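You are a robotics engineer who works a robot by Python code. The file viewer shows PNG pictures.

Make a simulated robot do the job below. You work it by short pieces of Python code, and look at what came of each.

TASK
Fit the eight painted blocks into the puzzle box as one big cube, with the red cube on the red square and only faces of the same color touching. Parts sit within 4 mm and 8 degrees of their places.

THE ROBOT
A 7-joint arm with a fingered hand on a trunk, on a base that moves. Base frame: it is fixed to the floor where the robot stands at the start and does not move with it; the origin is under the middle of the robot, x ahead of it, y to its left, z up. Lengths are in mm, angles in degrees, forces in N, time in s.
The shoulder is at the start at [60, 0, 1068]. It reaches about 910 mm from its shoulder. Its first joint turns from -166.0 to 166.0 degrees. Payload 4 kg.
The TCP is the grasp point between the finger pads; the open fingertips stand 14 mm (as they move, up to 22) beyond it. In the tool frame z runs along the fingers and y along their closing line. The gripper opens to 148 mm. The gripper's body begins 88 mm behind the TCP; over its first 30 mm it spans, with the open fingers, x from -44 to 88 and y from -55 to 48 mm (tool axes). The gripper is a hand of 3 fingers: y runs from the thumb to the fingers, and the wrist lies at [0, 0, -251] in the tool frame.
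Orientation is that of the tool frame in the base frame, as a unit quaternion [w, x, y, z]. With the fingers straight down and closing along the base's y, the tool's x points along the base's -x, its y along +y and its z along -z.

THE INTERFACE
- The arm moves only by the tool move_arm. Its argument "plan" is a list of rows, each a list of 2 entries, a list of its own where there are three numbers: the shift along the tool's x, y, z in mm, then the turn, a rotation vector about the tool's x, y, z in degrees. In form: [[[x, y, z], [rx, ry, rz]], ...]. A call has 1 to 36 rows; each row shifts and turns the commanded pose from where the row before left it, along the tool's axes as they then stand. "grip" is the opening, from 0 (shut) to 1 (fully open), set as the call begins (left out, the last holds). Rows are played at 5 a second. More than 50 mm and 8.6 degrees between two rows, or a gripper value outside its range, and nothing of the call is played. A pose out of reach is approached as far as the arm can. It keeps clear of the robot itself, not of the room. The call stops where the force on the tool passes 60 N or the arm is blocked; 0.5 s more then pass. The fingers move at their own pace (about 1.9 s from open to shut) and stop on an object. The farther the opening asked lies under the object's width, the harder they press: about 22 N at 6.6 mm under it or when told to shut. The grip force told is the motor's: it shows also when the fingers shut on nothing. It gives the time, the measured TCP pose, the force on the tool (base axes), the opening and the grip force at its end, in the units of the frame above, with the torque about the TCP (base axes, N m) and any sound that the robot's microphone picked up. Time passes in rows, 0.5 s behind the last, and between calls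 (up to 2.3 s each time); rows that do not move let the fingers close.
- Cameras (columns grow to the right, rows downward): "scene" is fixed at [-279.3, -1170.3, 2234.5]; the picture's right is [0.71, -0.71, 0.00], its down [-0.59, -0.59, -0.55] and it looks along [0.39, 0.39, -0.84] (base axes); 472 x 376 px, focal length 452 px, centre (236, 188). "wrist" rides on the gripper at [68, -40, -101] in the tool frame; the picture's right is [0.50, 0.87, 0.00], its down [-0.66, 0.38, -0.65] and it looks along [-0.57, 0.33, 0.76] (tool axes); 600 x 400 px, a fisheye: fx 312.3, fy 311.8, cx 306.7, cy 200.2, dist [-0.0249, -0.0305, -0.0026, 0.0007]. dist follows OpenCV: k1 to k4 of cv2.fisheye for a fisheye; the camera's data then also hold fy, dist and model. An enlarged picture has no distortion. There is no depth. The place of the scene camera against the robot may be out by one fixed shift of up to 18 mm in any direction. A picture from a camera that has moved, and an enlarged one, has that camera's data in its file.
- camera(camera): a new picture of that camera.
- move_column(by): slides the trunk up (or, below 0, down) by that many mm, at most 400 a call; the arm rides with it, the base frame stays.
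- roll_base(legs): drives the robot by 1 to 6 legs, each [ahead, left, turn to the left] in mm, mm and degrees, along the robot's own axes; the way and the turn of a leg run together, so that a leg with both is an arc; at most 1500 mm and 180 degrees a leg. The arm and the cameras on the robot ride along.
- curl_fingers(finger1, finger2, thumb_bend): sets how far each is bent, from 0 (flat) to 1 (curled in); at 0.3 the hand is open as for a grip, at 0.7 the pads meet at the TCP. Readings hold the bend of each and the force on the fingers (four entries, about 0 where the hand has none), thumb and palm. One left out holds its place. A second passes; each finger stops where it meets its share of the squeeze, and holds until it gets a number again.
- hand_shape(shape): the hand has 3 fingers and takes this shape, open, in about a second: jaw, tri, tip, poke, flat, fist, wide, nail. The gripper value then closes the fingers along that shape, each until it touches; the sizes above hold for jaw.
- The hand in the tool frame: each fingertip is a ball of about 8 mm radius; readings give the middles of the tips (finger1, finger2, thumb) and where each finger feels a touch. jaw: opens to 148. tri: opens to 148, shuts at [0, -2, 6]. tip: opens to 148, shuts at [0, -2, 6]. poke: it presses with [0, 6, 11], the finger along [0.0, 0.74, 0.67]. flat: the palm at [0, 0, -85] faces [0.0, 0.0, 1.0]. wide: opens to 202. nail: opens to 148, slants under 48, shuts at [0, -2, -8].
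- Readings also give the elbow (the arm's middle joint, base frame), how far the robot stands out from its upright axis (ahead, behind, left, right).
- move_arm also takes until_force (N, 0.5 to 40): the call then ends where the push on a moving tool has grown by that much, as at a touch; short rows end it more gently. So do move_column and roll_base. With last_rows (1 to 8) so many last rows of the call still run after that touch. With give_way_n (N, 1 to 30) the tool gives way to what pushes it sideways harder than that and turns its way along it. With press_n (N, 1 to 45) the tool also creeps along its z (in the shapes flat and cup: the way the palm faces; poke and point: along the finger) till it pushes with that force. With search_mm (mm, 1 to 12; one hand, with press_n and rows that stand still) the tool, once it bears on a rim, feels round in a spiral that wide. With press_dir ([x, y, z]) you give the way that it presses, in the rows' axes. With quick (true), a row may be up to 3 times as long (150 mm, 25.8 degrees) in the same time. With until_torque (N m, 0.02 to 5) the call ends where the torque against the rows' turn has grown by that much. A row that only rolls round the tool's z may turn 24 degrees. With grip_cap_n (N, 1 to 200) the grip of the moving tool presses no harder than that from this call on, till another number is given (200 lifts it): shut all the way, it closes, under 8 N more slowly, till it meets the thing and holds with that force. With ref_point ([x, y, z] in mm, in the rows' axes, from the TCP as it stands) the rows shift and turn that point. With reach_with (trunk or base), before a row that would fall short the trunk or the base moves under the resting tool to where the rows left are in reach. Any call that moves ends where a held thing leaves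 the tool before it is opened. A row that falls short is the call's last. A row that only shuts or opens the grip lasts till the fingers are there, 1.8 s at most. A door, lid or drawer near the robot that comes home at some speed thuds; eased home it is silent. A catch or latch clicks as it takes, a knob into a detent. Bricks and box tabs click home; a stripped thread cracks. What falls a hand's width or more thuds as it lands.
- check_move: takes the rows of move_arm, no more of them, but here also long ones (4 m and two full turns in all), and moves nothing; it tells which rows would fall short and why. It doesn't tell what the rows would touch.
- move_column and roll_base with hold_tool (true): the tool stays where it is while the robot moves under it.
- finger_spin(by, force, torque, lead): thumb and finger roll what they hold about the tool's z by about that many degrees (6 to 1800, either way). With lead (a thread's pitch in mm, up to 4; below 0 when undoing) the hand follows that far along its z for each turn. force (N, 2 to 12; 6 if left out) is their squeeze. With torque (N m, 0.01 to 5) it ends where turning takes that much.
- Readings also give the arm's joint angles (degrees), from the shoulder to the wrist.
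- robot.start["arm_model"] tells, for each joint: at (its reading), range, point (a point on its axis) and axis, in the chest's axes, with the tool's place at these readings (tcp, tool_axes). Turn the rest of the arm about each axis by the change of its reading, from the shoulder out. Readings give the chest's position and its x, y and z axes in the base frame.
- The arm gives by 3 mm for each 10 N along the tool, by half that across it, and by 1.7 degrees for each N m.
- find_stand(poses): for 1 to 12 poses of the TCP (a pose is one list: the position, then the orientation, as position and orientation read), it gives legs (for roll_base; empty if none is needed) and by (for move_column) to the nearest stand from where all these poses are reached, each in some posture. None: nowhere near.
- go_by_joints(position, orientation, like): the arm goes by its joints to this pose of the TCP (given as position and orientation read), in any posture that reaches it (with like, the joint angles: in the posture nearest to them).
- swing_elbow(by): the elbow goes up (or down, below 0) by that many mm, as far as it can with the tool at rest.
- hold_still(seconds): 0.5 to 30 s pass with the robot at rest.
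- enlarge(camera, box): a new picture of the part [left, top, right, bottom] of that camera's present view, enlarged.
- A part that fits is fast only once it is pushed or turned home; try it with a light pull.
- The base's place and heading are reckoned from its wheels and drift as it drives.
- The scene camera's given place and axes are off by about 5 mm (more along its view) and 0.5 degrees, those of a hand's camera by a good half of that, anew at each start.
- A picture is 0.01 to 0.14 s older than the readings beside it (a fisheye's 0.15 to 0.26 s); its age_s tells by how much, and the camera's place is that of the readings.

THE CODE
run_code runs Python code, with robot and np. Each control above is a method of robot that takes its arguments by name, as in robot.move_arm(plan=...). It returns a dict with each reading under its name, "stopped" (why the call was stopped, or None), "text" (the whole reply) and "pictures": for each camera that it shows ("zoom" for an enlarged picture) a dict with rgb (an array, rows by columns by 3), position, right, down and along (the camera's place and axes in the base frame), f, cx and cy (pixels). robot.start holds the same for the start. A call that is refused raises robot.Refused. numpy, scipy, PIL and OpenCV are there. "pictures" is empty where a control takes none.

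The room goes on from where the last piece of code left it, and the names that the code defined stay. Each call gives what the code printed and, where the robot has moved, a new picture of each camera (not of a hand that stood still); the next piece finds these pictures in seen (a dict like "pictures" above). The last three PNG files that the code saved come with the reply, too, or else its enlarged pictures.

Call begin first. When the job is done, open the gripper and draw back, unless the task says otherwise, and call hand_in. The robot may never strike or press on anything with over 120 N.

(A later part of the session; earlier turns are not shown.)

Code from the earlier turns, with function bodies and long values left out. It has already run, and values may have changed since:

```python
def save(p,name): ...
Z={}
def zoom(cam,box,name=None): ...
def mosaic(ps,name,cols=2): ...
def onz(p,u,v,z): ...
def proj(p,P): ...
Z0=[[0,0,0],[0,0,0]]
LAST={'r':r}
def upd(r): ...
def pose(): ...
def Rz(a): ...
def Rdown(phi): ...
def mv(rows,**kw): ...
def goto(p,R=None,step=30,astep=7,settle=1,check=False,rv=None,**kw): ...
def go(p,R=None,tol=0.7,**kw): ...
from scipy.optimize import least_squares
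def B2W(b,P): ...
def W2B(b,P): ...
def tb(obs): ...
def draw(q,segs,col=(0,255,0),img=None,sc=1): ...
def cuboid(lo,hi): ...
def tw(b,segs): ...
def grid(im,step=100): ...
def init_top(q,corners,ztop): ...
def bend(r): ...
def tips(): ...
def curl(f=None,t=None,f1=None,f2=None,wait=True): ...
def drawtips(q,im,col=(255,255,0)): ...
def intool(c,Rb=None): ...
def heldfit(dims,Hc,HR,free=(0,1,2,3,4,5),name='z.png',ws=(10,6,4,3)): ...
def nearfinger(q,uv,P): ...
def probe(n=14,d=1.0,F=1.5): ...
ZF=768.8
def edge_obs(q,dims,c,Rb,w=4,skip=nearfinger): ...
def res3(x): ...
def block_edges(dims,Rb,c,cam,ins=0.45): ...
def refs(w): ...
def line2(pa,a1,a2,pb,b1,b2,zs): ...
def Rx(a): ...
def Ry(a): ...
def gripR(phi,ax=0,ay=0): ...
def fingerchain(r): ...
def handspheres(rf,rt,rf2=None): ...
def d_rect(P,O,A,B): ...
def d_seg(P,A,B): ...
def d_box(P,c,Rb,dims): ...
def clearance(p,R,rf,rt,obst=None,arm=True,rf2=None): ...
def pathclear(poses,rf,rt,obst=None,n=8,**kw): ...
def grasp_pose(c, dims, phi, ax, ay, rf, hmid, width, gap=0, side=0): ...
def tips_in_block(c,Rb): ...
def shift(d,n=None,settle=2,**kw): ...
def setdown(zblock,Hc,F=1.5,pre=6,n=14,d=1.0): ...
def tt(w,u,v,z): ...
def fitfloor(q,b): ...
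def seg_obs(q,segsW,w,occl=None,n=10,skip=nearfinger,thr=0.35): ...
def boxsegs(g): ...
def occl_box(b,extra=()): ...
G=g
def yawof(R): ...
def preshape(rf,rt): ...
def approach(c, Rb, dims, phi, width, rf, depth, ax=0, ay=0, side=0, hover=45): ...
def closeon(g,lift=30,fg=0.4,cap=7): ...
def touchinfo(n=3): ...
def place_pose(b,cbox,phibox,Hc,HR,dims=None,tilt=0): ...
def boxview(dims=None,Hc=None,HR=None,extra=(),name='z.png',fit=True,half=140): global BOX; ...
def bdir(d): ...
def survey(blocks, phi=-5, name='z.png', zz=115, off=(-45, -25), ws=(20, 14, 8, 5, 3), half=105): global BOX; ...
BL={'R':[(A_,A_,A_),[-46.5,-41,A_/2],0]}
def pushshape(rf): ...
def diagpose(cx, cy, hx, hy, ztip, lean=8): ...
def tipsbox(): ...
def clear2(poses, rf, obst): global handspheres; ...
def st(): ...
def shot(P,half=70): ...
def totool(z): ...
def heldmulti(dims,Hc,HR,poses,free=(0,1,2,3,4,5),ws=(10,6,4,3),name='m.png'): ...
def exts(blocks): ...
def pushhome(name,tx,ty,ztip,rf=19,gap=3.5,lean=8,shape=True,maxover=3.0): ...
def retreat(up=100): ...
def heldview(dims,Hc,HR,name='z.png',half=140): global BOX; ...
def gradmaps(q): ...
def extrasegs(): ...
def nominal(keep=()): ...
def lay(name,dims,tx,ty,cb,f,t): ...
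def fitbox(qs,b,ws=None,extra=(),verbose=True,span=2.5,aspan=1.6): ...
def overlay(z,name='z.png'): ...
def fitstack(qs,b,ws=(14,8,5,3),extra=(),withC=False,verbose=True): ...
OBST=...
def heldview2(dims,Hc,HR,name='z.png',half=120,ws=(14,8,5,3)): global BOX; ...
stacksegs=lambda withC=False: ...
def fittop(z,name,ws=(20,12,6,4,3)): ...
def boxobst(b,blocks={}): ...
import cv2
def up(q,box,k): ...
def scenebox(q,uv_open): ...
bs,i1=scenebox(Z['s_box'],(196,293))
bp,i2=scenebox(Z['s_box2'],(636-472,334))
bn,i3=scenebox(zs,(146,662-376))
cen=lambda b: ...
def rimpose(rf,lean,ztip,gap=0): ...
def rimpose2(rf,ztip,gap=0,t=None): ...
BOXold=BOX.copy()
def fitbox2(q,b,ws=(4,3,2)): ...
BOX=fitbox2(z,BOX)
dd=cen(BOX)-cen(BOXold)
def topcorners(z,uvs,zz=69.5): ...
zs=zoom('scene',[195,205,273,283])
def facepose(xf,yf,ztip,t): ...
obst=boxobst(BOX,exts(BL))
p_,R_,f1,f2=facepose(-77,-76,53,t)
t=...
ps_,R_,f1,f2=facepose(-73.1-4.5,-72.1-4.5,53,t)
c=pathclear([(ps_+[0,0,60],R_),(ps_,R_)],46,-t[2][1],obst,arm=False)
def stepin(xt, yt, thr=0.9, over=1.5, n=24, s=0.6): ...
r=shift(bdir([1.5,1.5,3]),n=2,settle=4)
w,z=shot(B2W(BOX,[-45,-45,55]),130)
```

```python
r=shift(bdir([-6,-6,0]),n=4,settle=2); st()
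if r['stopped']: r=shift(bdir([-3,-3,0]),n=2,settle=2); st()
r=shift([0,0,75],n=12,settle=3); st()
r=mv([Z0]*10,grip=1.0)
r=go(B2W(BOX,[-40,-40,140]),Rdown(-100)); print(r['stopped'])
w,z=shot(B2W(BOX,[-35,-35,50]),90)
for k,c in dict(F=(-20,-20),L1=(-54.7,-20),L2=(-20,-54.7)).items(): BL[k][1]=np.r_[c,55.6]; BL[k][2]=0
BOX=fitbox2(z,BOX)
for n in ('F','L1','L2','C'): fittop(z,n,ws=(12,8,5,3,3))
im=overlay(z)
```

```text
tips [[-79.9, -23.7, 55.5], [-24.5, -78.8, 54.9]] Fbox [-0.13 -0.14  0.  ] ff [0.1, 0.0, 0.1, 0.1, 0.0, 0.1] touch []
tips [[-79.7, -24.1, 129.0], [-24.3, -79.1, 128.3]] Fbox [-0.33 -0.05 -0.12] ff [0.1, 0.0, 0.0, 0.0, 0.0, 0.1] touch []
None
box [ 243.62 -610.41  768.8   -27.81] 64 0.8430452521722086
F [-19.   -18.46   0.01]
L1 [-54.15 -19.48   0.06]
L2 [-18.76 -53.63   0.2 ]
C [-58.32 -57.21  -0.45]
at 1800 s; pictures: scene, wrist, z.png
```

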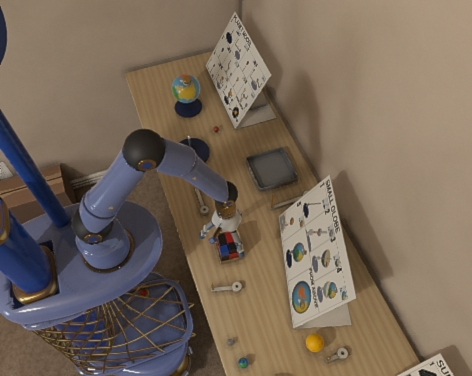

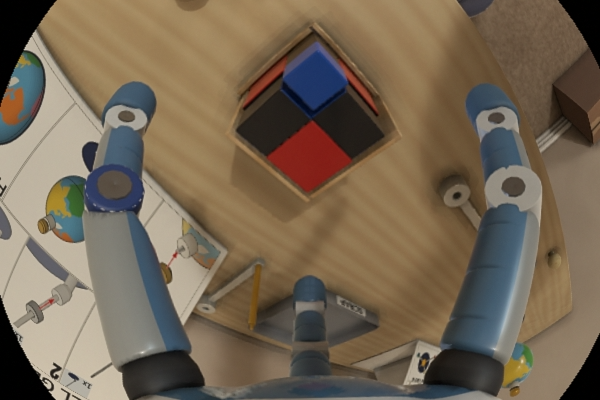

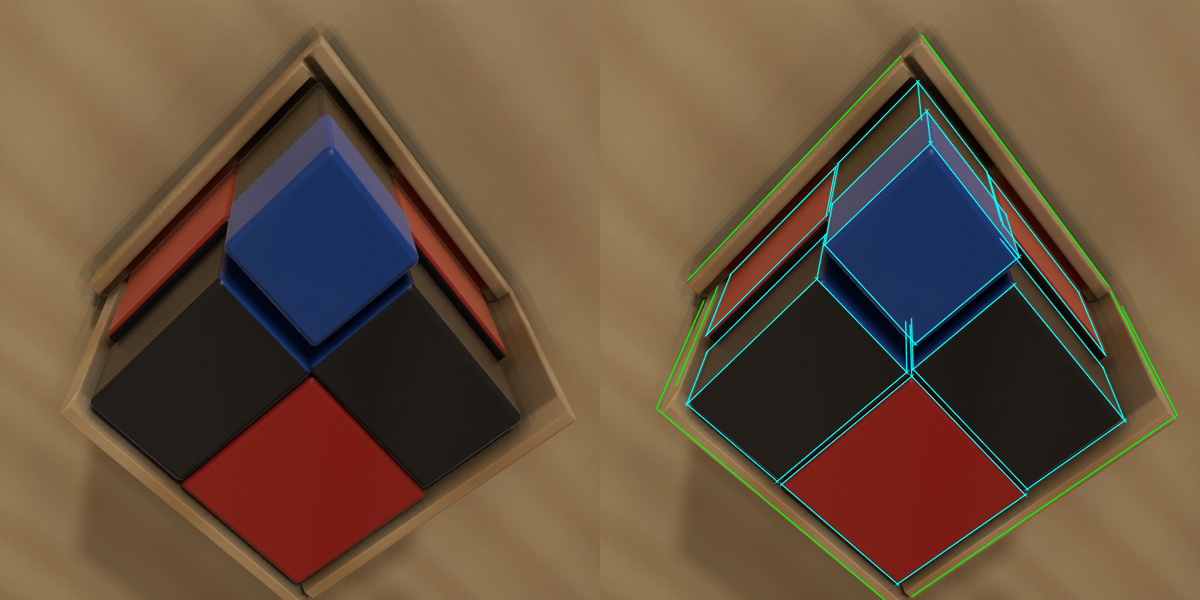

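```python
def setfingers(rf,rt=42):
    for i in range(4):
        curl(f=rf,t=rt); upd(robot.hold_still(seconds=1.2)); t=tips()
        if abs(np.hypot(*t[0,:2])-rf-1)<3 and abs(np.hypot(*t[1,:2])-rf-1)<3 and abs(t[2,1]+rt+1)<4: break
    return t
obst=boxobst(BOX,exts(BL))
p_,R_,f1,f2=facepose(-75,-75,24,t)
r=go(p_+[0,0,110],R_); print(r['stopped'])
t=setfingers(45)
ps_,R_,f1,f2=facepose(-70.4-5,-70.4-5,24,t); print(f1,f2)
c=pathclear([(ps_+[0,0,90],R_),(ps_,R_)],46,-t[2][1],obst,n=30,arm=False); print(c)
assert min(v[0] for v in c.values())>2
r=go(ps_+[0,0,70],R_)
r=goto(ps_,R_,step=4,settle=3,until_force=2); st()
if not r['stopped']:
    r=shift(bdir([2,2,0]),n=2,settle=4); st()
    stepin(-67.7,-67.7,thr=1.25,over=1.8)
    w,z=shot(B2W(BOX,[-45,-45,40]),130); mosaic([z],'m.png',cols=1)
```

```text
None
tips [[46.1, 25.6, 9.2], [-45.5, 27.4, 9.1], [-0.7, -52.3, 9.4]] bend [0.45, 0.45, 0.51] ff [0.1, 0.1, 0.0, 0.0, 0.0, 0.0] grip 0.0 None
[-83.4  -28.53  24.55] [-27.68 -83.4   23.45]
{'uwall': (13.4, 'f21'), 'vwall': (9.3, 'f12'), 'frim': (9.3, 'f10'), 'rrim': (9.3, 'f20'), 'table': (24.0, 'f10'), 'hub2': (46.8, 'th0'), 'pin2': (38.1, 'th1'), 'R': (33.0, 'f10'), 'P1': (5.1, 'f10'), 'P2': (5.3, 'f20'), 'Q1': (12.1, 'f10'), 'F': (35.5, 'f10'), 'L1': (7.3, 'f10'), 'L2': (7.9, 'f20'), 'C': (11.5, 'f10')}
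tips [[-83.3, -27.8, 25.6], [-27.6, -82.8, 24.5]] Fbox [-0.1  -0.01  0.36] ff [0.1, 0.1, 0.1, 0.0, 0.0, 0.0] touch []
tips [[-82.6, -26.8, 23.9], [-27.0, -81.7, 22.8]] Fbox [0.02 0.16 0.01] ff [0.1, 0.1, 0.0, 0.0, 0.0, 0.0] touch []
0 -72.4 -73.3 24.3 [0.0, 0.0] [ 0.2  0.3 -0. ]
1 -72.1 -71.6 24.5 [0.0, 0.0] [ 0.3 -0.  -0.1]
2 -72.1 -71.5 24.5 [0.0, 0.1] [-0.2  0.1  0.1]
3 -71.8 -71.3 23.0 [0.0, 0.0] [-0.4 -0.2  0.1]
4 -71.5 -70.7 25.4 [0.0, 0.1] [-0.2 -0.3 -0.1]
5 -69.9 -69.2 25.0 [0.3, 0.0] [0.  0.3 0.1]
6 -70.2 -69.0 26.0 [0.7, 0.3] [-0.3 -0.3  0.4]
7 -70.9 -69.8 24.9 [0.2, 0.3] [-0.3 -0.3  0.1]
8 -68.1 -69.7 23.8 [0.9, 0.1] [-1.1 -0.8 -0.1]
9 -67.4 -68.1 24.2 [0.3, 0.8] [-0.3 -0.5 -0.2]
10 -67.4 -67.7 24.6 [0.1, 0.0] [-0.4 -0.4  0.3]
11 -68.0 -66.0 23.5 [1.1, 0.5] [-0.6 -1.5  0.3]
12 -65.6 -67.5 23.1 [1.6, 0.0] [-0.7 -0.3  0. ]
13 -68.2 -66.2 23.1 [1.5, 0.2] [-0.4 -1.1  0.5]
14 -66.6 -64.2 25.0 [0.2, 1.3] [-0.2 -0.8  0.2]
15 -66.6 -66.3 24.0 [0.1, 0.6] [-0.2 -0.9 -0.6]
16 -64.6 -66.0 24.2 [0.6, 0.6] [-1.2 -1.7 -0.2]
17 -64.6 -64.1 25.0 [0.7, 1.0] [-0.9 -1.1 -0.1]
at 1839 s; pictures: scene, wrist, m.png
```

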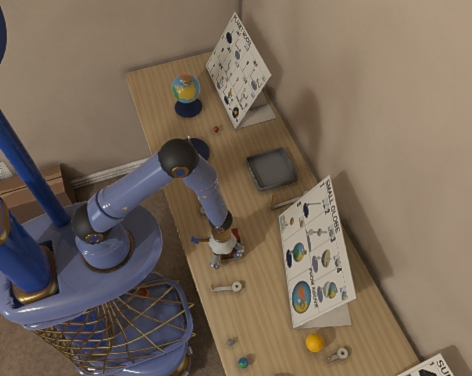

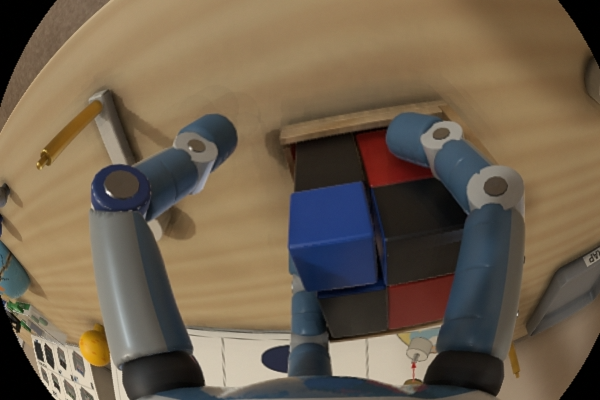

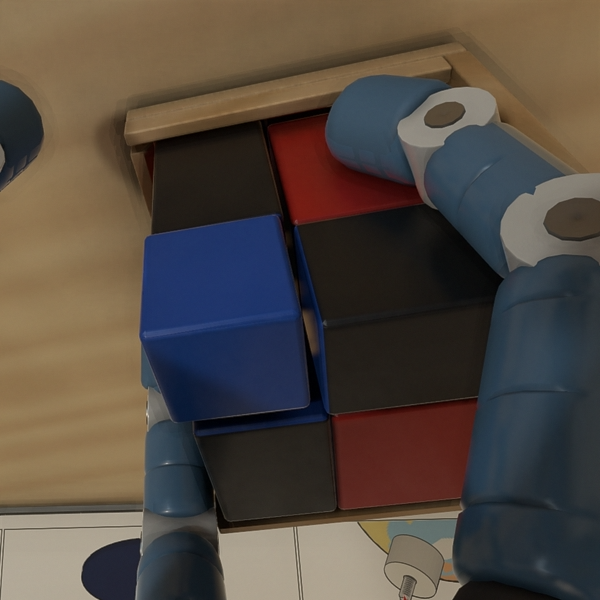

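```python
pb=pose()[0]+bdir([-8,-8,0])
for i in range(3):
    d=pb-pose()[0]
    if np.linalg.norm(d)<2: break
    r=shift(d,n=4,settle=2)
st()
r=shift([0,0,105],n=14,settle=3); st()
r=mv([Z0]*10,grip=1.0)
def view():
    global BOX,w,z
    r=go(B2W(BOX,[-40,-40,140]),Rdown(-100)); print(r['stopped'])
    w,z=shot(B2W(BOX,[-35,-35,50]),90)
    BOX=fitbox2(z,BOX,ws=(8,5,3,2))
    for n in ('F','L1','L2','C'): fittop(z,n,ws=(12,8,5,3,3))
    dd=cen(BOX)-cen(BOXold); print('from start',np.linalg.norm(cen(bs)-cen(bn)-dd).round(1),'from slid place',np.linalg.norm(cen(bp)-cen(bn)-dd).round(1))
    overlay(z)
for k,c in dict(R=(-19.2,-19.2),P1=(-54,-19.2),P2=(-19.2,-54),Q1=(-56.5,-56.5)).items(): BL[k][1]=np.r_[c,20.9]
view()
```

```text
tips [[-81.8, -26.7, 25.0], [-25.7, -82.4, 25.0]] Fbox [ 0.07 -0.31 -0.52] ff [0.0, 0.0, 0.0, 0.1, 0.1, 0.1] touch []
tips [[-82.7, -28.4, 130.4], [-26.6, -84.1, 130.4]] Fbox [-0.2  -0.16  0.09] ff [0.1, 0.0, 0.0, 0.0, 0.0, 0.0] touch []
None
box [ 246.43 -612.55  768.8   -30.18] 64 0.9814361974360218
F [-19.35 -15.94   0.12]
L1 [-54.53 -19.89  -0.26]
L2 [-18.26 -51.23   0.38]
C [-58.2  -54.58  -0.21]
from start 36.4 from slid place 47.7
at 1852 s; pictures: scene, wrist, z.png
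```

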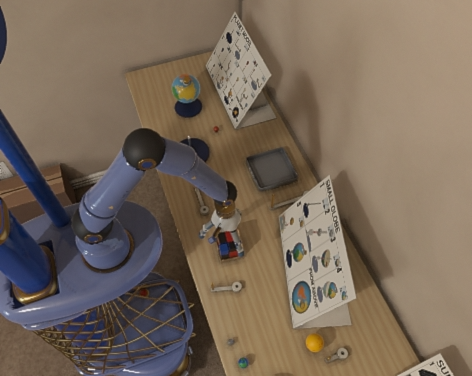

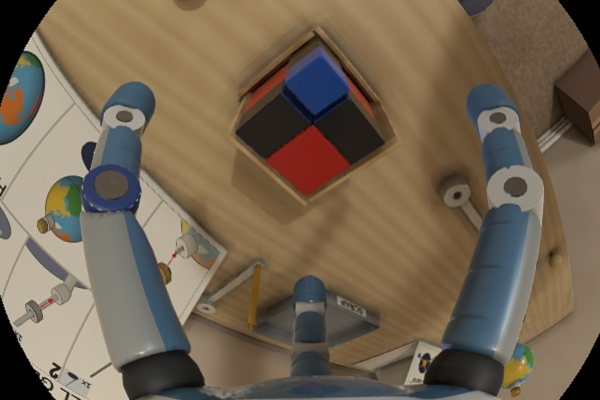

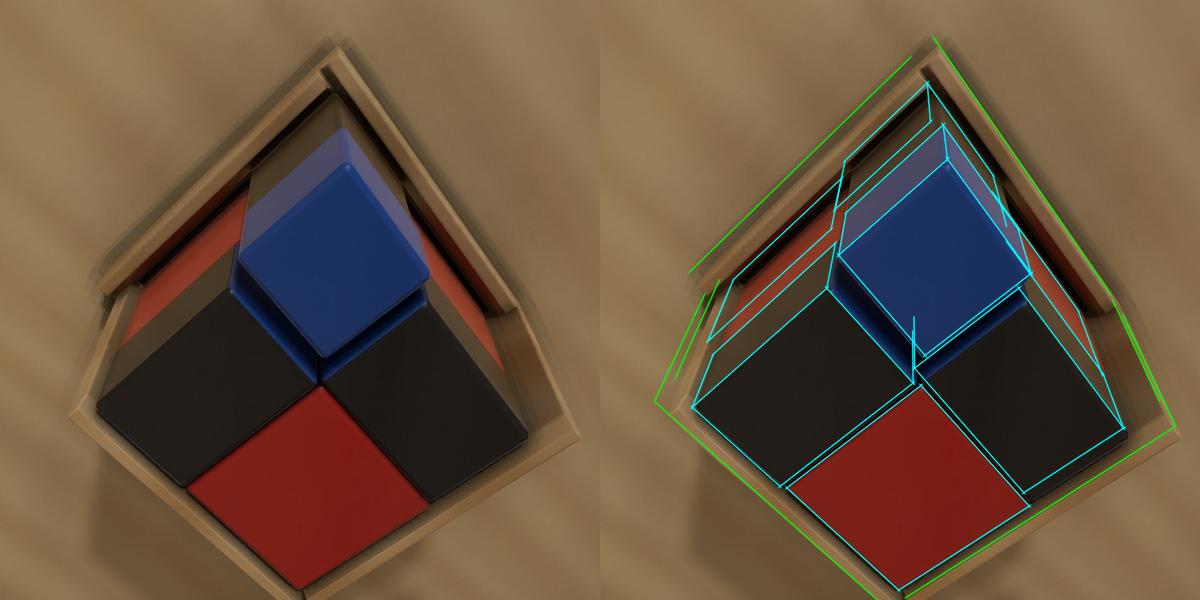

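```python
o=B2W(BOX,[0,2.6,0]); BOX=np.array([o[0],o[1],ZF,BOX[3]])
for k,c in dict(F=(-19.3,-18.6),L1=(-54.4,-19),L2=(-18.6,-53.8),C=(-58.2,-57.2)).items(): BL[k][1]=np.r_[c,55.6]; BL[k][2]=0
BOX=fitbox2(z,BOX,ws=(3,2))
for n in ('F','L1','L2','C'): fittop(z,n,ws=(6,4,3,3))
dd=cen(BOX)-cen(BOXold); print('from start',np.linalg.norm(cen(bs)-cen(bn)-dd).round(1),'from slid place',np.linalg.norm(cen(bp)-cen(bn)-dd).round(1))
overlay(z)
obst=boxobst(BOX,exts(BL))
cC=BL['C'][1]
p_,R_,f1,f2=facepose(cC[0]-13.9-4,cC[1]-13.9-4,53,t)
r=go(p_+[0,0,75],R_); print(r['stopped'])
t=setfingers(21)
ps_,R_,f1,f2=facepose(cC[0]-13.9-4,cC[1]-13.9-4,53,t); print(f1,f2)
c=pathclear([(ps_+[0,0,60],R_),(ps_,R_)],22,-t[2][1],obst,n=30,arm=False); print(c)
```

```text
box [ 247.52 -610.13  768.8   -29.92] 61 0.48728777989685546
F [-19.17 -18.5   -0.18]
L1 [-54.38 -18.56  -0.12]
L2 [-18.25 -53.82   0.11]
C [-58.19 -56.96  -0.52]
from start 34.7 from slid place 49.4
None
tips [[19.8, 11.6, 6.9], [-19.7, 10.7, 6.3], [0.2, -52.3, 8.7]] bend [0.62, 0.62, 0.51] ff [0.0, 0.0, 0.0, 0.1, 0.1, 0.0] grip 0.0 None
[-84.09 -57.76  52.75] [-58.71 -82.86  53.25]
{'uwall': (36.2, 'f21'), 'vwall': (33.4, 'f11'), 'frim': (37.1, 'f10'), 'rrim': (36.9, 'f20'), 'table': (52.5, 'f10'), 'hub2': (62.9, 'th0'), 'pin2': (45.9, 'th0'), 'R': (39.8, 'f20'), 'P1': (17.6, 'f10'), 'P2': (17.7, 'f20'), 'Q1': (8.7, 'f20'), 'F': (38.0, 'f20'), 'L1': (11.3, 'f10'), 'L2': (11.1, 'f21'), 'C': (4.2, 'f20')}
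at 1861 s; pictures: scene, wrist, z.png
```

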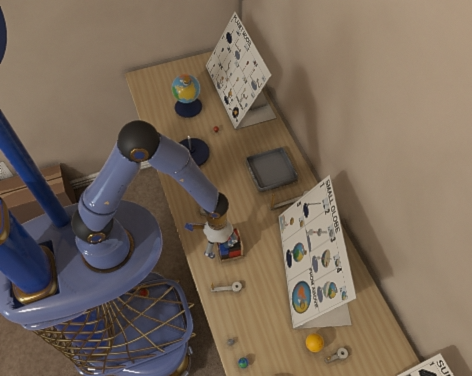

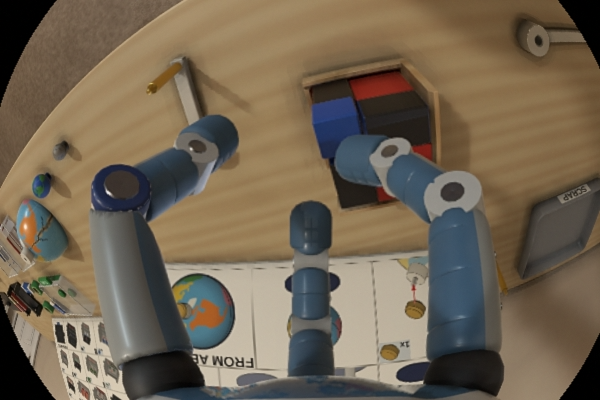

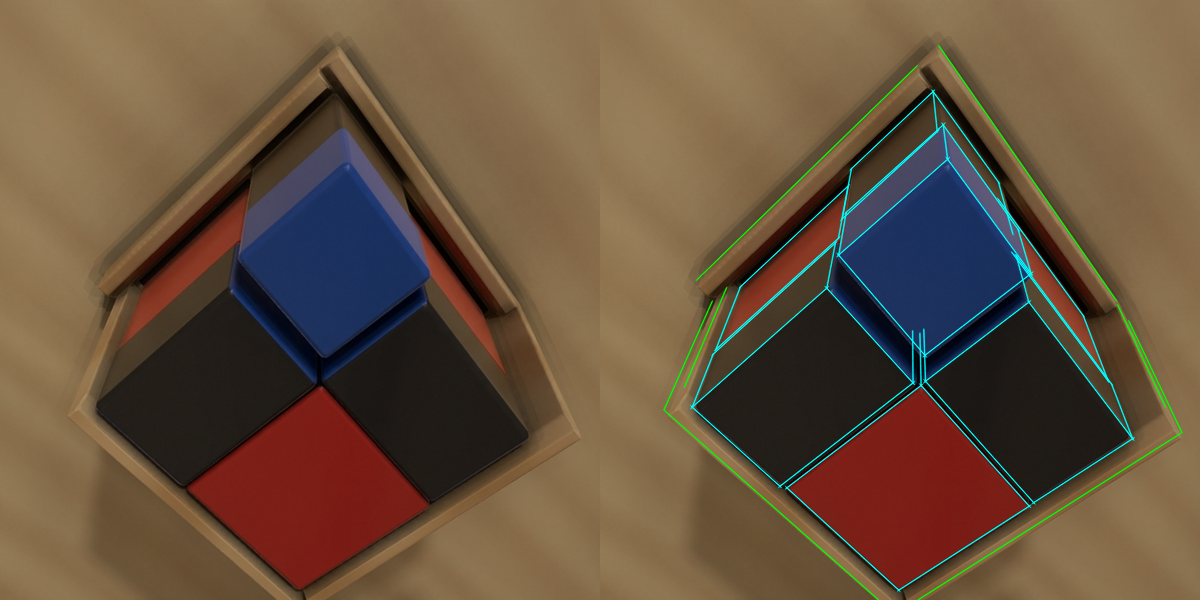

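```python
r=go(ps_+[0,0,40],R_)
r=goto(ps_,R_,step=4,settle=3,until_force=2); st()
if not r['stopped']:
    r=shift(bdir([1.5,1.5,0]),n=2,settle=4); st()
    stepin(-67.9,-67.9,thr=0.6,over=0.6,n=16)
    w,z1=shot(B2W(BOX,[-50,-50,50]),110)
    pb=pose()[0]+bdir([-8,-8,0])
    for i in range(3):
        d=pb-pose()[0]
        if np.linalg.norm(d)<2: break
        r=shift(d,n=4,settle=2)
    st()
    w,z2=shot(B2W(BOX,[-50,-50,50]),110); mosaic([z1,z2],'m.png')
```

```text
tips [[-85.5, -58.0, 51.3], [-60.2, -83.2, 51.9]] Fbox [0.19 0.01 0.05] ff [0.0, 0.0, 0.1, 0.0, 0.1, 0.0] touch []
tips [[-85.2, -56.6, 50.7], [-59.9, -81.7, 51.3]] Fbox [ 0.1  -0.17 -0.11] ff [0.0, 0.0, 0.0, 0.1, 0.0, 0.0] touch []
0 -75.9 -72.6 51.9 [0.1, 0.0] [-0.3 -0.2 -0.3]
1 -76.2 -72.7 51.1 [0.1, 0.0] [-0.2 -0.5  0. ]
2 -76.2 -72.7 51.1 [0.1, 0.1] [ 0.1 -0.1  0.1]
3 -73.7 -72.2 50.8 [0.0, 0.1] [ 0.   0.2 -0.2]
4 -73.1 -71.2 50.0 [0.0, 0.1] [0.2 0.3 0.1]
5 -72.0 -69.7 50.2 [0.0, 0.1] [0.1 0.1 0.1]
6 -72.0 -69.7 50.3 [0.0, 0.0] [ 0.2  0.  -0.4]
7 -72.3 -69.6 50.6 [0.0, 0.2] [-0.3 -0.2  0.2]
8 -70.9 -68.3 51.8 [0.0, 0.1] [-0.2 -0.   0.1]
9 -71.2 -66.8 50.7 [0.0, 0.1] [-0.1  0.2  0. ]
10 -69.9 -67.9 51.9 [0.0, 0.0] [-0.2  0.1 -0. ]
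11 -69.1 -67.6 51.5 [0.1, 0.2] [-0.1 -0.2 -0.1]
12 -69.1 -67.6 51.5 [0.1, 0.2] [-0.6  0.   0.3]
13 -70.4 -66.5 51.6 [0.1, 0.5] [ 0.2 -0.5 -0.4]
14 -68.1 -65.4 51.5 [0.0, 1.0] [-0.6 -0.9  0.1]
15 -68.2 -66.3 51.4 [0.0, 1.2] [-0.2 -1.6 -0. ]
tips [[-82.8, -56.2, 50.0], [-56.8, -80.7, 49.8]] Fbox [-0.13 -0.19 -0.13] ff [0.0, 0.0, 0.0, 0.0, 0.0, 0.0] touch []
at 1887 s; pictures: scene, wrist, m.png
```

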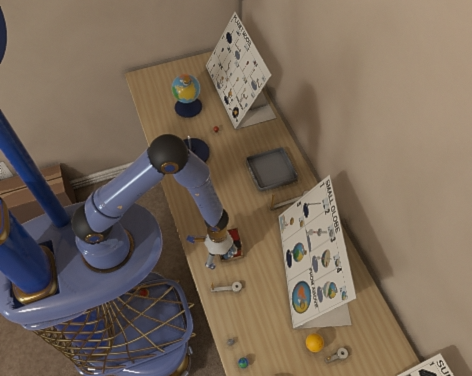

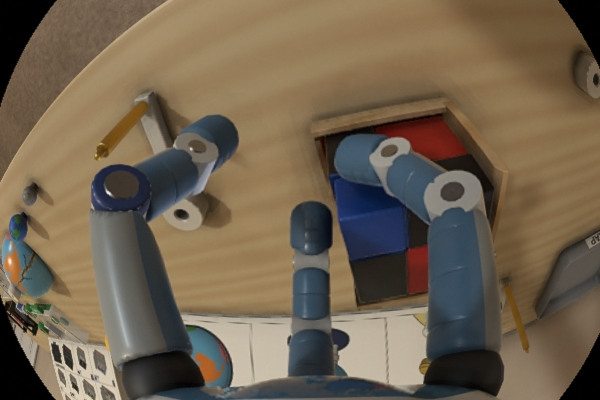

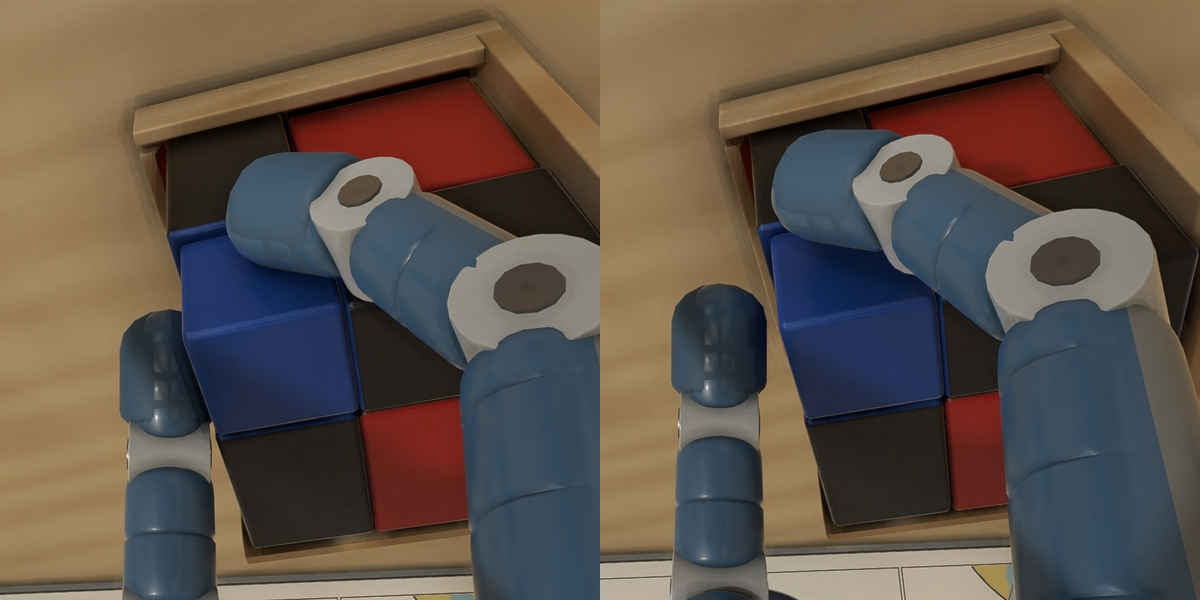

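```python
t=tips()
p1,R_,f1,f2=facepose(-70.4-4.5,-70.4-4.5,52,t); p2,_,f1,f2=facepose(-70.4-4.5,-70.4-4.5,23,t); print(f1,f2)
BL['C'][1]=np.array([-54.8,-53.9,55.6]); obst=boxobst(BOX,exts(BL))
c=pathclear([(p1,R_),(p2,R_)],22,-t[2][1],obst,n=20,arm=False); print(c)
assert min(v[0] for v in c.values())>2
r=go(p1,R_); r=goto(p2,R_,step=3,settle=3,until_force=2); st()
if not r['stopped']:
    r=shift(bdir([1.5,1.5,0]),n=2,settle=4); st()
    stepin(-67.9,-67.9,thr=0.7,over=0.5,n=14)
    w,z1=shot(B2W(BOX,[-50,-50,40]),110)
    pb=pose()[0]+bdir([-8,-8,0])
    for i in range(3):
        d=pb-pose()[0]
        if np.linalg.norm(d)<2: break
        r=shift(d,n=4,settle=2)
    st()
    r=shift([0,0,105],n=14,settle=3); st()
    r=mv([Z0]*12,grip=1.0)
    view()
```

```text
[-82.9  -58.43  23.15] [-56.88 -82.9   22.85]
{'uwall': (26.4, 'f22'), 'vwall': (23.5, 'f12'), 'frim': (8.1, 'f10'), 'rrim': (8.3, 'f20'), 'table': (22.9, 'f10'), 'hub2': (46.5, 'th0'), 'pin2': (37.6, 'th1'), 'R': (37.2, 'f10'), 'P1': (10.4, 'f11'), 'P2': (10.8, 'f21'), 'Q1': (4.8, 'f10'), 'F': (37.4, 'f10'), 'L1': (10.1, 'f11'), 'L2': (11.1, 'f21'), 'C': (6.5, 'f10')}
tips [[-82.4, -59.2, 24.1], [-56.4, -83.7, 23.8]] Fbox [-0.05  0.04 -0.11] ff [0.1, 0.0, 0.0, 0.0, 0.0, 0.0] touch []
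tips [[-81.3, -58.1, 22.4], [-55.4, -82.7, 22.1]] Fbox [-0.36 -0.09 -0.09] ff [0.0, 0.1, 0.0, 0.0, 0.0, 0.0] touch []
0 -72.0 -73.0 24.0 [0.1, 0.0] [0.  0.1 0. ]
1 -72.0 -73.0 23.9 [0.0, 0.0] [-0.2  0.3  0.2]
2 -70.9 -72.3 24.0 [0.1, 0.1] [-0.2 -0.1  0.1]
3 -69.6 -71.6 23.8 [0.2, 0.0] [-0.2 -0.4 -0.1]
4 -69.9 -71.5 24.7 [0.0, 0.0] [-0.1 -0.1  0.1]
5 -69.6 -70.7 25.8 [0.2, 0.0] [-0.3  0.1  0.1]
6 -69.2 -68.9 24.2 [0.3, 0.2] [-0.4  0.1  0.2]
7 -69.7 -70.2 24.8 [0.1, 0.0] [-0.3 -0.4 -0.2]
8 -68.0 -68.5 24.7 [0.2, 0.0] [-0.3 -0.1  0.2]
9 -68.5 -66.4 26.1 [0.2, 0.3] [-0.3 -0.5 -0.2]
10 -67.9 -68.4 25.8 [1.3, 0.0] [-0.8 -0.  -0.3]
11 -67.1 -67.2 25.1 [0.8, 0.3] [-0.7 -0.7  0.2]
STOPPED: stopped in row 3: the held thing left the tool; the commanded pose is now the measured one
tips [[-85.0, -60.3, 24.7], [-59.1, -85.4, 23.8]] Fbox [ 0.15 -0.35  0.28] ff [0.0, 0.0, 0.0, 0.0, 0.0, 0.0] touch []
tips [[-85.4, -58.6, 128.1], [-59.5, -83.7, 127.2]] Fbox [-0.23  0.2   0.46] ff [0.1, 0.0, 0.1, 0.0, 0.1, 0.1] touch []
None
box [ 247.42 -610.77  768.8   -29.81] 63 0.925464626790023
F [-19.61 -18.41   0.01]
L1 [-55.15 -18.79   0.35]
L2 [-19.64 -53.99   0.26]
C [-54.97 -53.61   0.34]
from start 35.0 from slid place 49.1
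at 1920 s; pictures: scene, wrist, z.png
```

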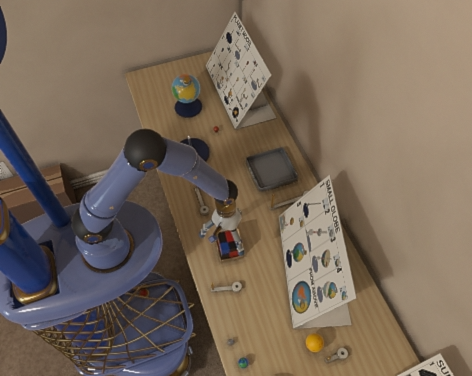

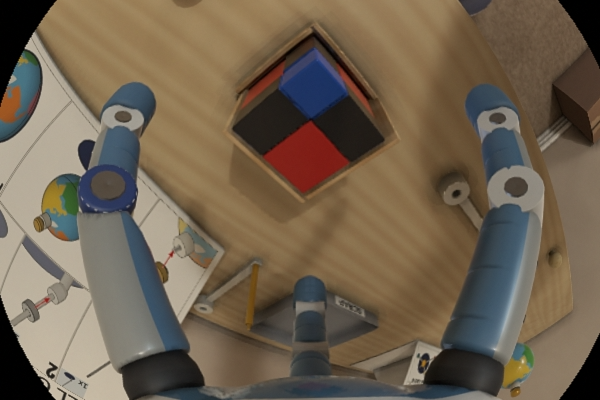

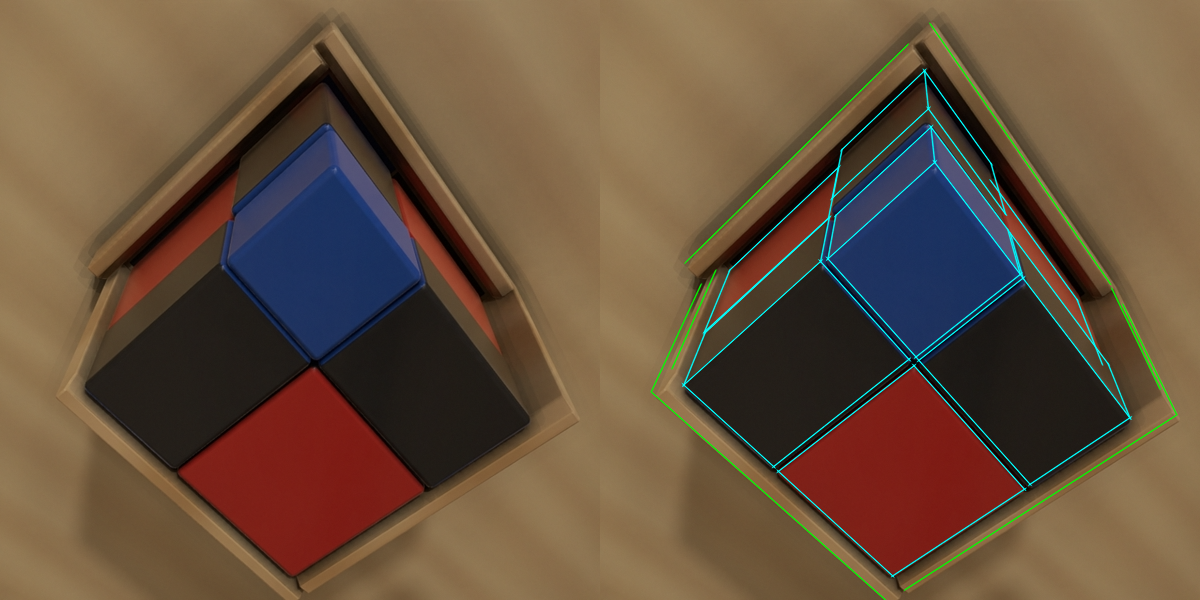

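```python
r=go(B2W(BOX,[-10,30,235]),Rdown(-100)); print(r['stopped'])
zn=zoom('scene',[195,205,273,283])
def crop(q,b,k=4):
    uv=proj(q,B2W(b,[-35,-35,35]))[0]; x0=int(np.clip(uv[0]-125,0,472-250)); y0=int(np.clip(uv[1]-125,0,376-250))
    print(x0,y0); return cv2.resize(np.ascontiguousarray(q['rgb'][y0:y0+250,x0:x0+250]),None,fx=2.4,fy=2.4,interpolation=cv2.INTER_CUBIC)
bn2=bn.copy(); bn2[:2]+=BOX[:2]-BOXold[:2]; bn2[3]=-31
def scenefit(q,b,zf,ws=(5,3,2,2)):
    S0=boxsegs(G)[:4]+[(np.array([-77.3,-77.3,-8.]),np.array([6.8,-77.3,-8.]))]
    b=b.copy()
    for w_ in ws:
        ob=seg_obs(q,tw([b[0],b[1],zf,b[3]],S0),w_,None,n=20,skip=None,thr=0.3)
        def f(x):
            S_=tw([x[0],x[1],zf,x[2]],S0); return np.array([(proj(q,S_[si][0]+(S_[si][1]-S_[si][0])*t)[0]-U)@nn for si,t,nn,U in ob])
        so=least_squares(f,b[[0,1,3]],loss='cauchy',f_scale=0.7); b=np.array([so.x[0],so.x[1],zf,so.x[2]])
    return b,np.median(np.abs(so.fun)),draw(q,tw(b,S0),sc=2)
mosaic([crop(Z['s_box'],bs),crop(Z['s_box2'],bp),crop(zn,bn2)],'m.png',cols=3)
```

```text
None
108 65
76 97
87 62
at 1923 s; pictures: scene, wrist, m.png
```

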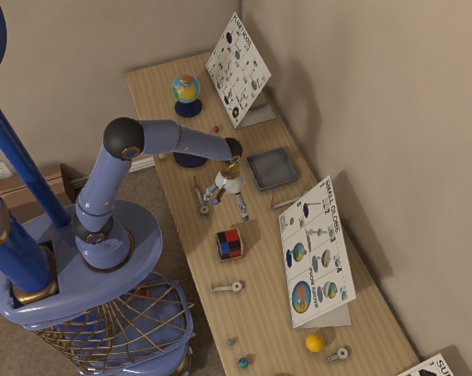

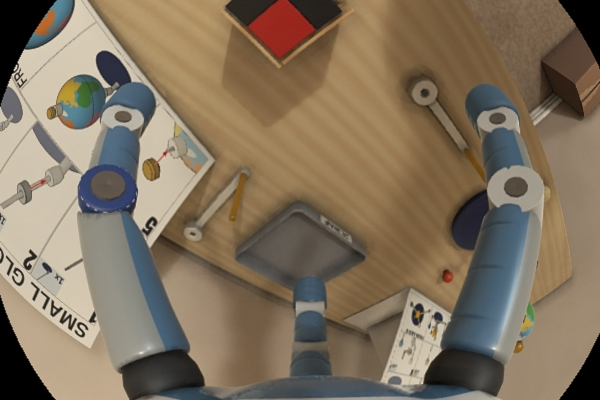

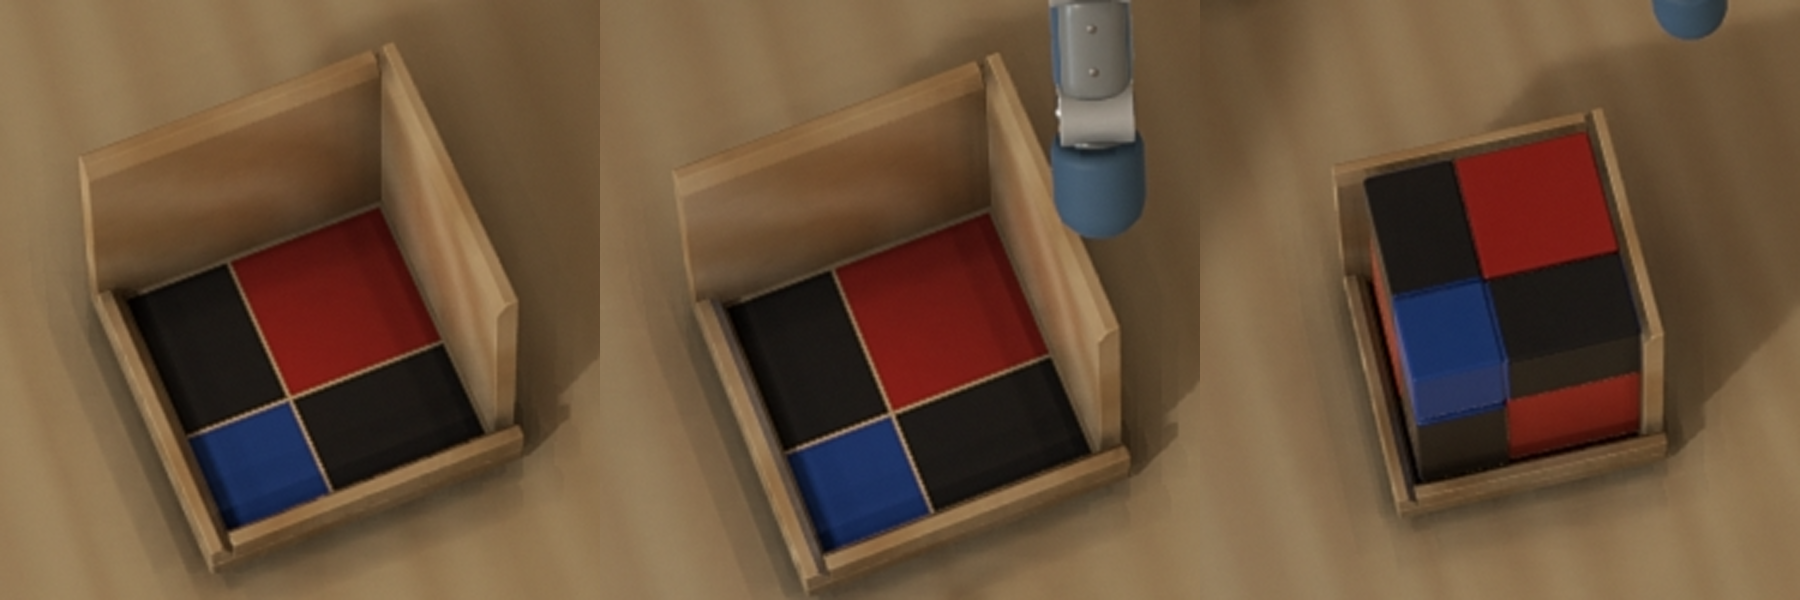

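```python
def cornerfit(q,org,off,uvs):
    M=np.array([[-77.1,6.8,70.2],[6.8,6.8,70.2],[6.8,-71.1,70.2],[-77.3,-77.3,6.4],[6.8,-77.3,6.4]])
    U=(np.array(uvs,float)-[off,0]+0.5)/2.4-0.5+org
    so=least_squares(lambda x:(proj(q,B2W([x[0],x[1],ZF,x[2]],M))-U).ravel(),[240,-640,-25.])
    b=np.array([so.x[0],so.x[1],ZF,so.x[2]]); print(b,cen(b),np.abs(so.fun).max().round(1)); return b
bs2=cornerfit(Z['s_box'],(108,65),0,[(79,158),(394,43),(517,300),(211,556),(521,427)])
bp2=cornerfit(Z['s_box2'],(76,97),600,[(673,172),(998,53),(1119,325),(806,580),(1128,448)])
bn3=cornerfit(zn,(87,62),1200,[(1333,165),(1602,108),(1664,333),(1399,502),(1665,434)])
print('from start',np.linalg.norm(cen(bs2)-cen(bn3)),'from slid',np.linalg.norm(cen(bp2)-cen(bn3)),'start-slid',np.linalg.norm(cen(bp2)-cen(bs2)))
print('scale check: wrist moved',np.linalg.norm(cen(BOX)-cen(BOXold)))
```

```text
[ 276.24 -627.67  768.8   -21.86] [ 230.33 -647.29] 3.6
[ 193.26 -656.6   768.8   -22.36] [ 147.19 -675.82] 3.1
[ 244.26 -647.34  768.8   -31.04] [ 195.81 -659.39] 2.9
from start 36.580201711385065 from slid 51.32465736112713 start-slid 87.90345491025728
scale check: wrist moved 42.30147135599799
at 1923 s; pictures: none, as the robot has not moved
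```

```python
for k,c in dict(R=(-19.4,-18.8),P1=(-54.3,-18.8),P2=(-19.4,-53.8),Q1=(-54.5,-54.3)).items(): BL[k][1]=np.r_[c,20.9]
obst=boxobst(BOX,exts(BL)); ob2=dict(OBST); ob2.update(obst)
def backpose(gap,ztip,t,lean):
    R=gripR(BOX[3]+45,lean,0); f1=Rz(BOX[3]).T@R@t[0]; f2=Rz(BOX[3]).T@R@t[1]; th=Rz(BOX[3]).T@R@t[2]
    pb=np.array([6.8+gap+8-f1[0],6.8+gap+8-f2[1],ztip-(f1[2]+f2[2])/2]); return B2W(BOX,pb),R,pb+f1,pb+f2,pb+th
tt_=np.array([[39.5,22.8,6],[-39.5,22.8,6],[0,-33,6]])
for lean in (-8,-12,-16):
    p_,R_,f1,f2,th=backpose(0,18,tt_,lean); ps_=backpose(5,18,tt_,lean)[0]
    print(lean,f1.round(0),f2.round(0),th.round(0),W2B(BOX,p_+R_@[0,0,-251]).round(0))
    print({k:v for k,v in pathclear([(ps_+[0,0,110],R_),(ps_,R_)],45.6,33,ob2,n=20,arm=True).items() if v[0]<60})
    sp=handspheres(45.6,33); P=np.array([p_+R_@s[1] for s in sp]); d=np.minimum(obst['uwall'](P),obst['vwall'](P))-[s[2] for s in sp]
    print([(s[0],round(x,1)) for s,x in zip(sp,d) if s[0].startswith('f1')][::2])
```

```text
-8 [ 15. -41.  18.] [-41.  15.  18.] [26. 26. 10.] [ 28.  28. 269.]
{'table': (10.2, 'th0'), 'uwall': (5.0, 'f10'), 'vwall': (5.0, 'f20'), 'frim': (33.1, 'f20'), 'rrim': (30.7, 'f10'), 'R': (9.7, 'f20'), 'P1': (10.0, 'f20'), 'P2': (10.6, 'f10'), 'Q1': (52.3, 'f20'), 'F': (9.4, 'f20'), 'L1': (10.2, 'f20'), 'L2': (10.8, 'f10'), 'C': (51.7, 'f20')}
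[('f10', np.float64(-0.0)), ('f10', np.float64(1.1)), ('f11', np.float64(3.1)), ('f11', np.float64(5.7)), ('f12', np.float64(8.4)), ('f12', np.float64(17.6))]
-12 [ 15. -41.  18.] [-41.  15.  18.] [25. 25.  6.] [ 40.  40. 265.]
{'table': (6.4, 'th0'), 'uwall': (5.0, 'f10'), 'vwall': (5.0, 'f20'), 'frim': (33.1, 'f20'), 'rrim': (30.7, 'f10'), 'R': (9.7, 'f20'), 'P1': (10.3, 'f20'), 'P2': (10.7, 'f10'), 'Q1': (52.4, 'f20'), 'F': (9.4, 'f20'), 'L1': (10.5, 'f20'), 'L2': (11.0, 'f10'), 'C': (51.7, 'f20')}
[('f10', np.float64(-0.0)), ('f10', np.float64(1.6)), ('f11', np.float64(4.3)), ('f11', np.float64(7.6)), ('f12', np.float64(11.0)), ('f12', np.float64(19.4))]
-16 [ 15. -41.  18.] [-41.  15.  18.] [25. 25.  3.] [ 52.  52. 259.]
{'table': (2.6, 'th0'), 'uwall': (5.0, 'f10'), 'vwall': (5.0, 'f20'), 'frim': (33.1, 'f20'), 'rrim': (30.7, 'f10'), 'R': (9.7, 'f20'), 'P1': (10.3, 'f20'), 'P2': (10.7, 'f10'), 'Q1': (52.4, 'f20'), 'F': (9.4, 'f20'), 'L1': (10.5, 'f20'), 'L2': (11.0, 'f10'), 'C': (51.7, 'f20')}
[('f10', np.float64(-0.0)), ('f10', np.float64(2.2)), ('f11', np.float64(5.4)), ('f11', np.float64(9.5)), ('f12', np.float64(13.6)), ('f12', np.float64(21.3))]
at 1923 s; pictures: none, as the robot has not moved
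```

```python
r=go(B2W(BOX,[-10,0,170]),Rdown(-200)); print(r['stopped'],r['joint angles'])
r=go(B2W(BOX,[0,0,160]),Rdown(-280)); print(r['stopped'],r['joint angles'])
p_,R_,f1,f2,th=backpose(5,18,tt_,-12)
r=go(p_+[0,0,115],R_); print(r['stopped'],r['joint angles'])
t=setfingers(45,32)
ps_,R_,f1,f2,th=backpose(5,18,t,-12); print(f1,f2,th)
c={k:v for k,v in pathclear([(ps_+[0,0,110],R_),(ps_,R_)],45.6,-t[2][1],ob2,n=20,arm=True).items() if v[0]<60}; print(c)
goto(ps_,R_,check=True)
w,z=shot(B2W(BOX,[-25,-25,60]),110); overlay(z)
```

```text
None [-12.7, 29.0, -15.6, 115.8, 12.6, 37.0, -14.6]
None [-27.6, 35.8, -34.8, 113.4, 30.9, 40.6, 49.9]
None [-40.9, 53.3, -50.9, 102.2, 38.7, 55.9, 115.0]
tips [[51.1, 28.8, 9.6], [-51.8, 29.7, 9.5], [0.2, -50.2, 11.9]] bend [0.42, 0.41, 0.56] ff [0.0, 0.0, 0.0, 0.1, 0.0, 0.0] grip 0.0 None
tips [[38.9, 22.2, 5.5], [-38.4, 22.7, 5.7], [-0.5, -34.3, 6.5]] bend [0.5, 0.5, 0.56] ff [0.0, 0.0, 0.0, 0.0, 0.0, 0.1] grip 0.1 None
[ 19.8  -34.48  18.05] [-35.23  19.8   17.95] [30.87 32.31  5.32]
{'table': (5.8, 'th0'), 'uwall': (4.9, 'f10'), 'vwall': (5.7, 'f20'), 'frim': (33.3, 'f20'), 'rrim': (31.2, 'f10'), 'R': (10.3, 'f10'), 'P1': (10.9, 'f20'), 'P2': (10.8, 'f10'), 'Q1': (52.5, 'f10'), 'F': (10.0, 'f20'), 'L1': (11.1, 'f20'), 'L2': (11.1, 'f10'), 'C': (52.4, 'f20')}
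every row is in reach
fingertips at the last pose, as now bent (base frame): [[247.0, -650.0, 786.0], [226.0, -575.0, 786.0], [290.0, -598.0, 774.0]]
at 1948 s; pictures: scene, wrist, z.png
```

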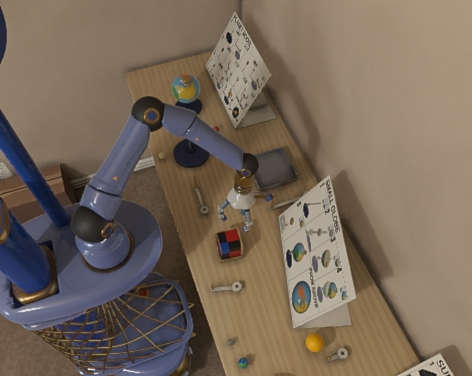

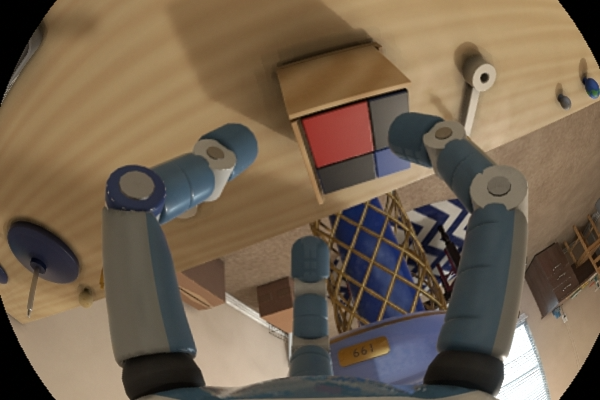

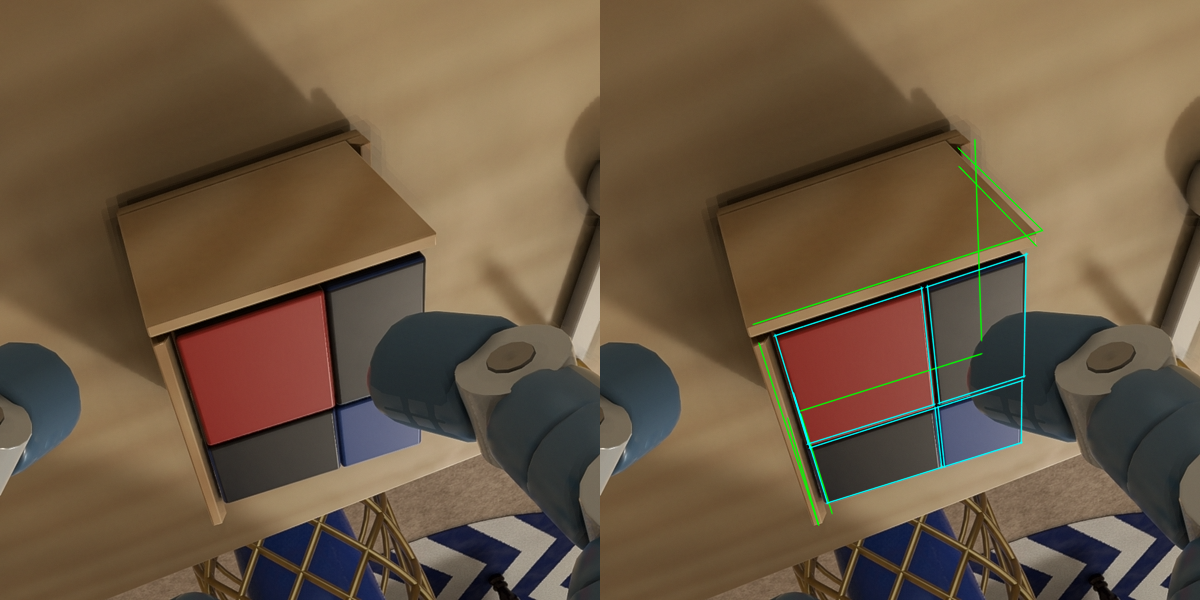

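```python
ps_,R_,f1,f2,th=backpose(6.5,18,t,-12)
r=go(ps_+[0,0,75],R_); r=goto(ps_,R_,step=4,settle=3,until_force=2); st()
if not r['stopped']:
    r=shift(bdir([-2,-2,0]),n=2,settle=4); st()
    for i in range(16):
        ff=LAST['r']['finger forces']; tb=tipsbox()
        sx=-0.7 if (ff[0]<0.7 and tb[0][0]-8>3.5) else 0; sy=-0.7 if (ff[1]<0.7 and tb[1][1]-8>3.5) else 0
        if sx==0 and sy==0: break
        r=shift(bdir([sx,sy,0]),n=1,settle=3); tb=tipsbox(); print(i,round(tb[0][0]-8,1),round(tb[1][1]-8,1),round(tb[2][2],1),r['finger forces'][:2])
    pend=pose()[0]+bdir([-5.3,-5.3,0])
    for i in range(3):
        d=pend-pose()[0]
        if np.linalg.norm(d[:2])<1.5: break
        r=shift(d,n=max(2,int(np.linalg.norm(d)/1.2)),settle=3,until_force=6); st()
        if r['stopped'] and 'left the tool' not in r['stopped']: break
    tb_=tipsbox()
    pb=pose()[0]+bdir([8,8,0])
    for i in range(3):
        d=pb-pose()[0]
        if np.linalg.norm(d)<2: break
        r=shift(d,n=4,settle=2)
    st()
    r=shift([0,0,125],n=16,settle=3); st()
    r=mv([Z0]*12,grip=1.0)
    w,z=shot(B2W(BOX,[-30,-30,60]),110); overlay(z)
```

```text
tips [[22.8, -32.1, 17.2], [-32.1, 22.3, 17.5]] Fbox [ 0.11 -0.27 -0.28] ff [0.1, 0.0, 0.0, 0.0, 0.0, 0.0] touch []
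tips [[21.2, -35.9, 17.4], [-33.8, 18.5, 17.7]] Fbox [-0.23  0.12  0.02] ff [0.1, 0.0, 0.0, 0.1, 0.0, 0.0] touch []
0 11.3 11.1 5.1 [0.1, 0.0]
1 11.5 9.6 3.9 [0.0, 0.0]
2 10.0 9.6 4.6 [0.1, 0.2]
3 8.6 9.3 4.4 [0.0, 0.4]
4 9.3 7.3 5.9 [0.1, 1.7]
5 8.1 8.4 5.3 [0.1, 1.1]
6 8.1 7.6 5.3 [0.0, 0.9]
7 6.2 7.6 4.9 [0.7, 0.7]
tips [[8.1, -44.2, 16.8], [-47.8, 11.7, 16.4]] Fbox [1.38 0.67 0.5 ] ff [0.4, 1.1, 0.0, 0.0, 0.0, 0.0] touch [True, True, False]
STOPPED: stopped in row 2: the held thing left the tool; the commanded pose is now the measured one
tips [[18.2, -35.5, 16.1], [-37.1, 20.0, 16.9]] Fbox [ 0.27  0.04 -0.38] ff [0.0, 0.1, 0.0, 0.0, 0.0, 0.0] touch []
tips [[17.2, -35.1, 140.0], [-38.1, 20.3, 140.8]] Fbox [ 0.21  0.11 -0.07] ff [0.1, 0.0, 0.1, 0.0, 0.1, 0.0] touch []
at 1976 s; pictures: scene, wrist, z.png
```

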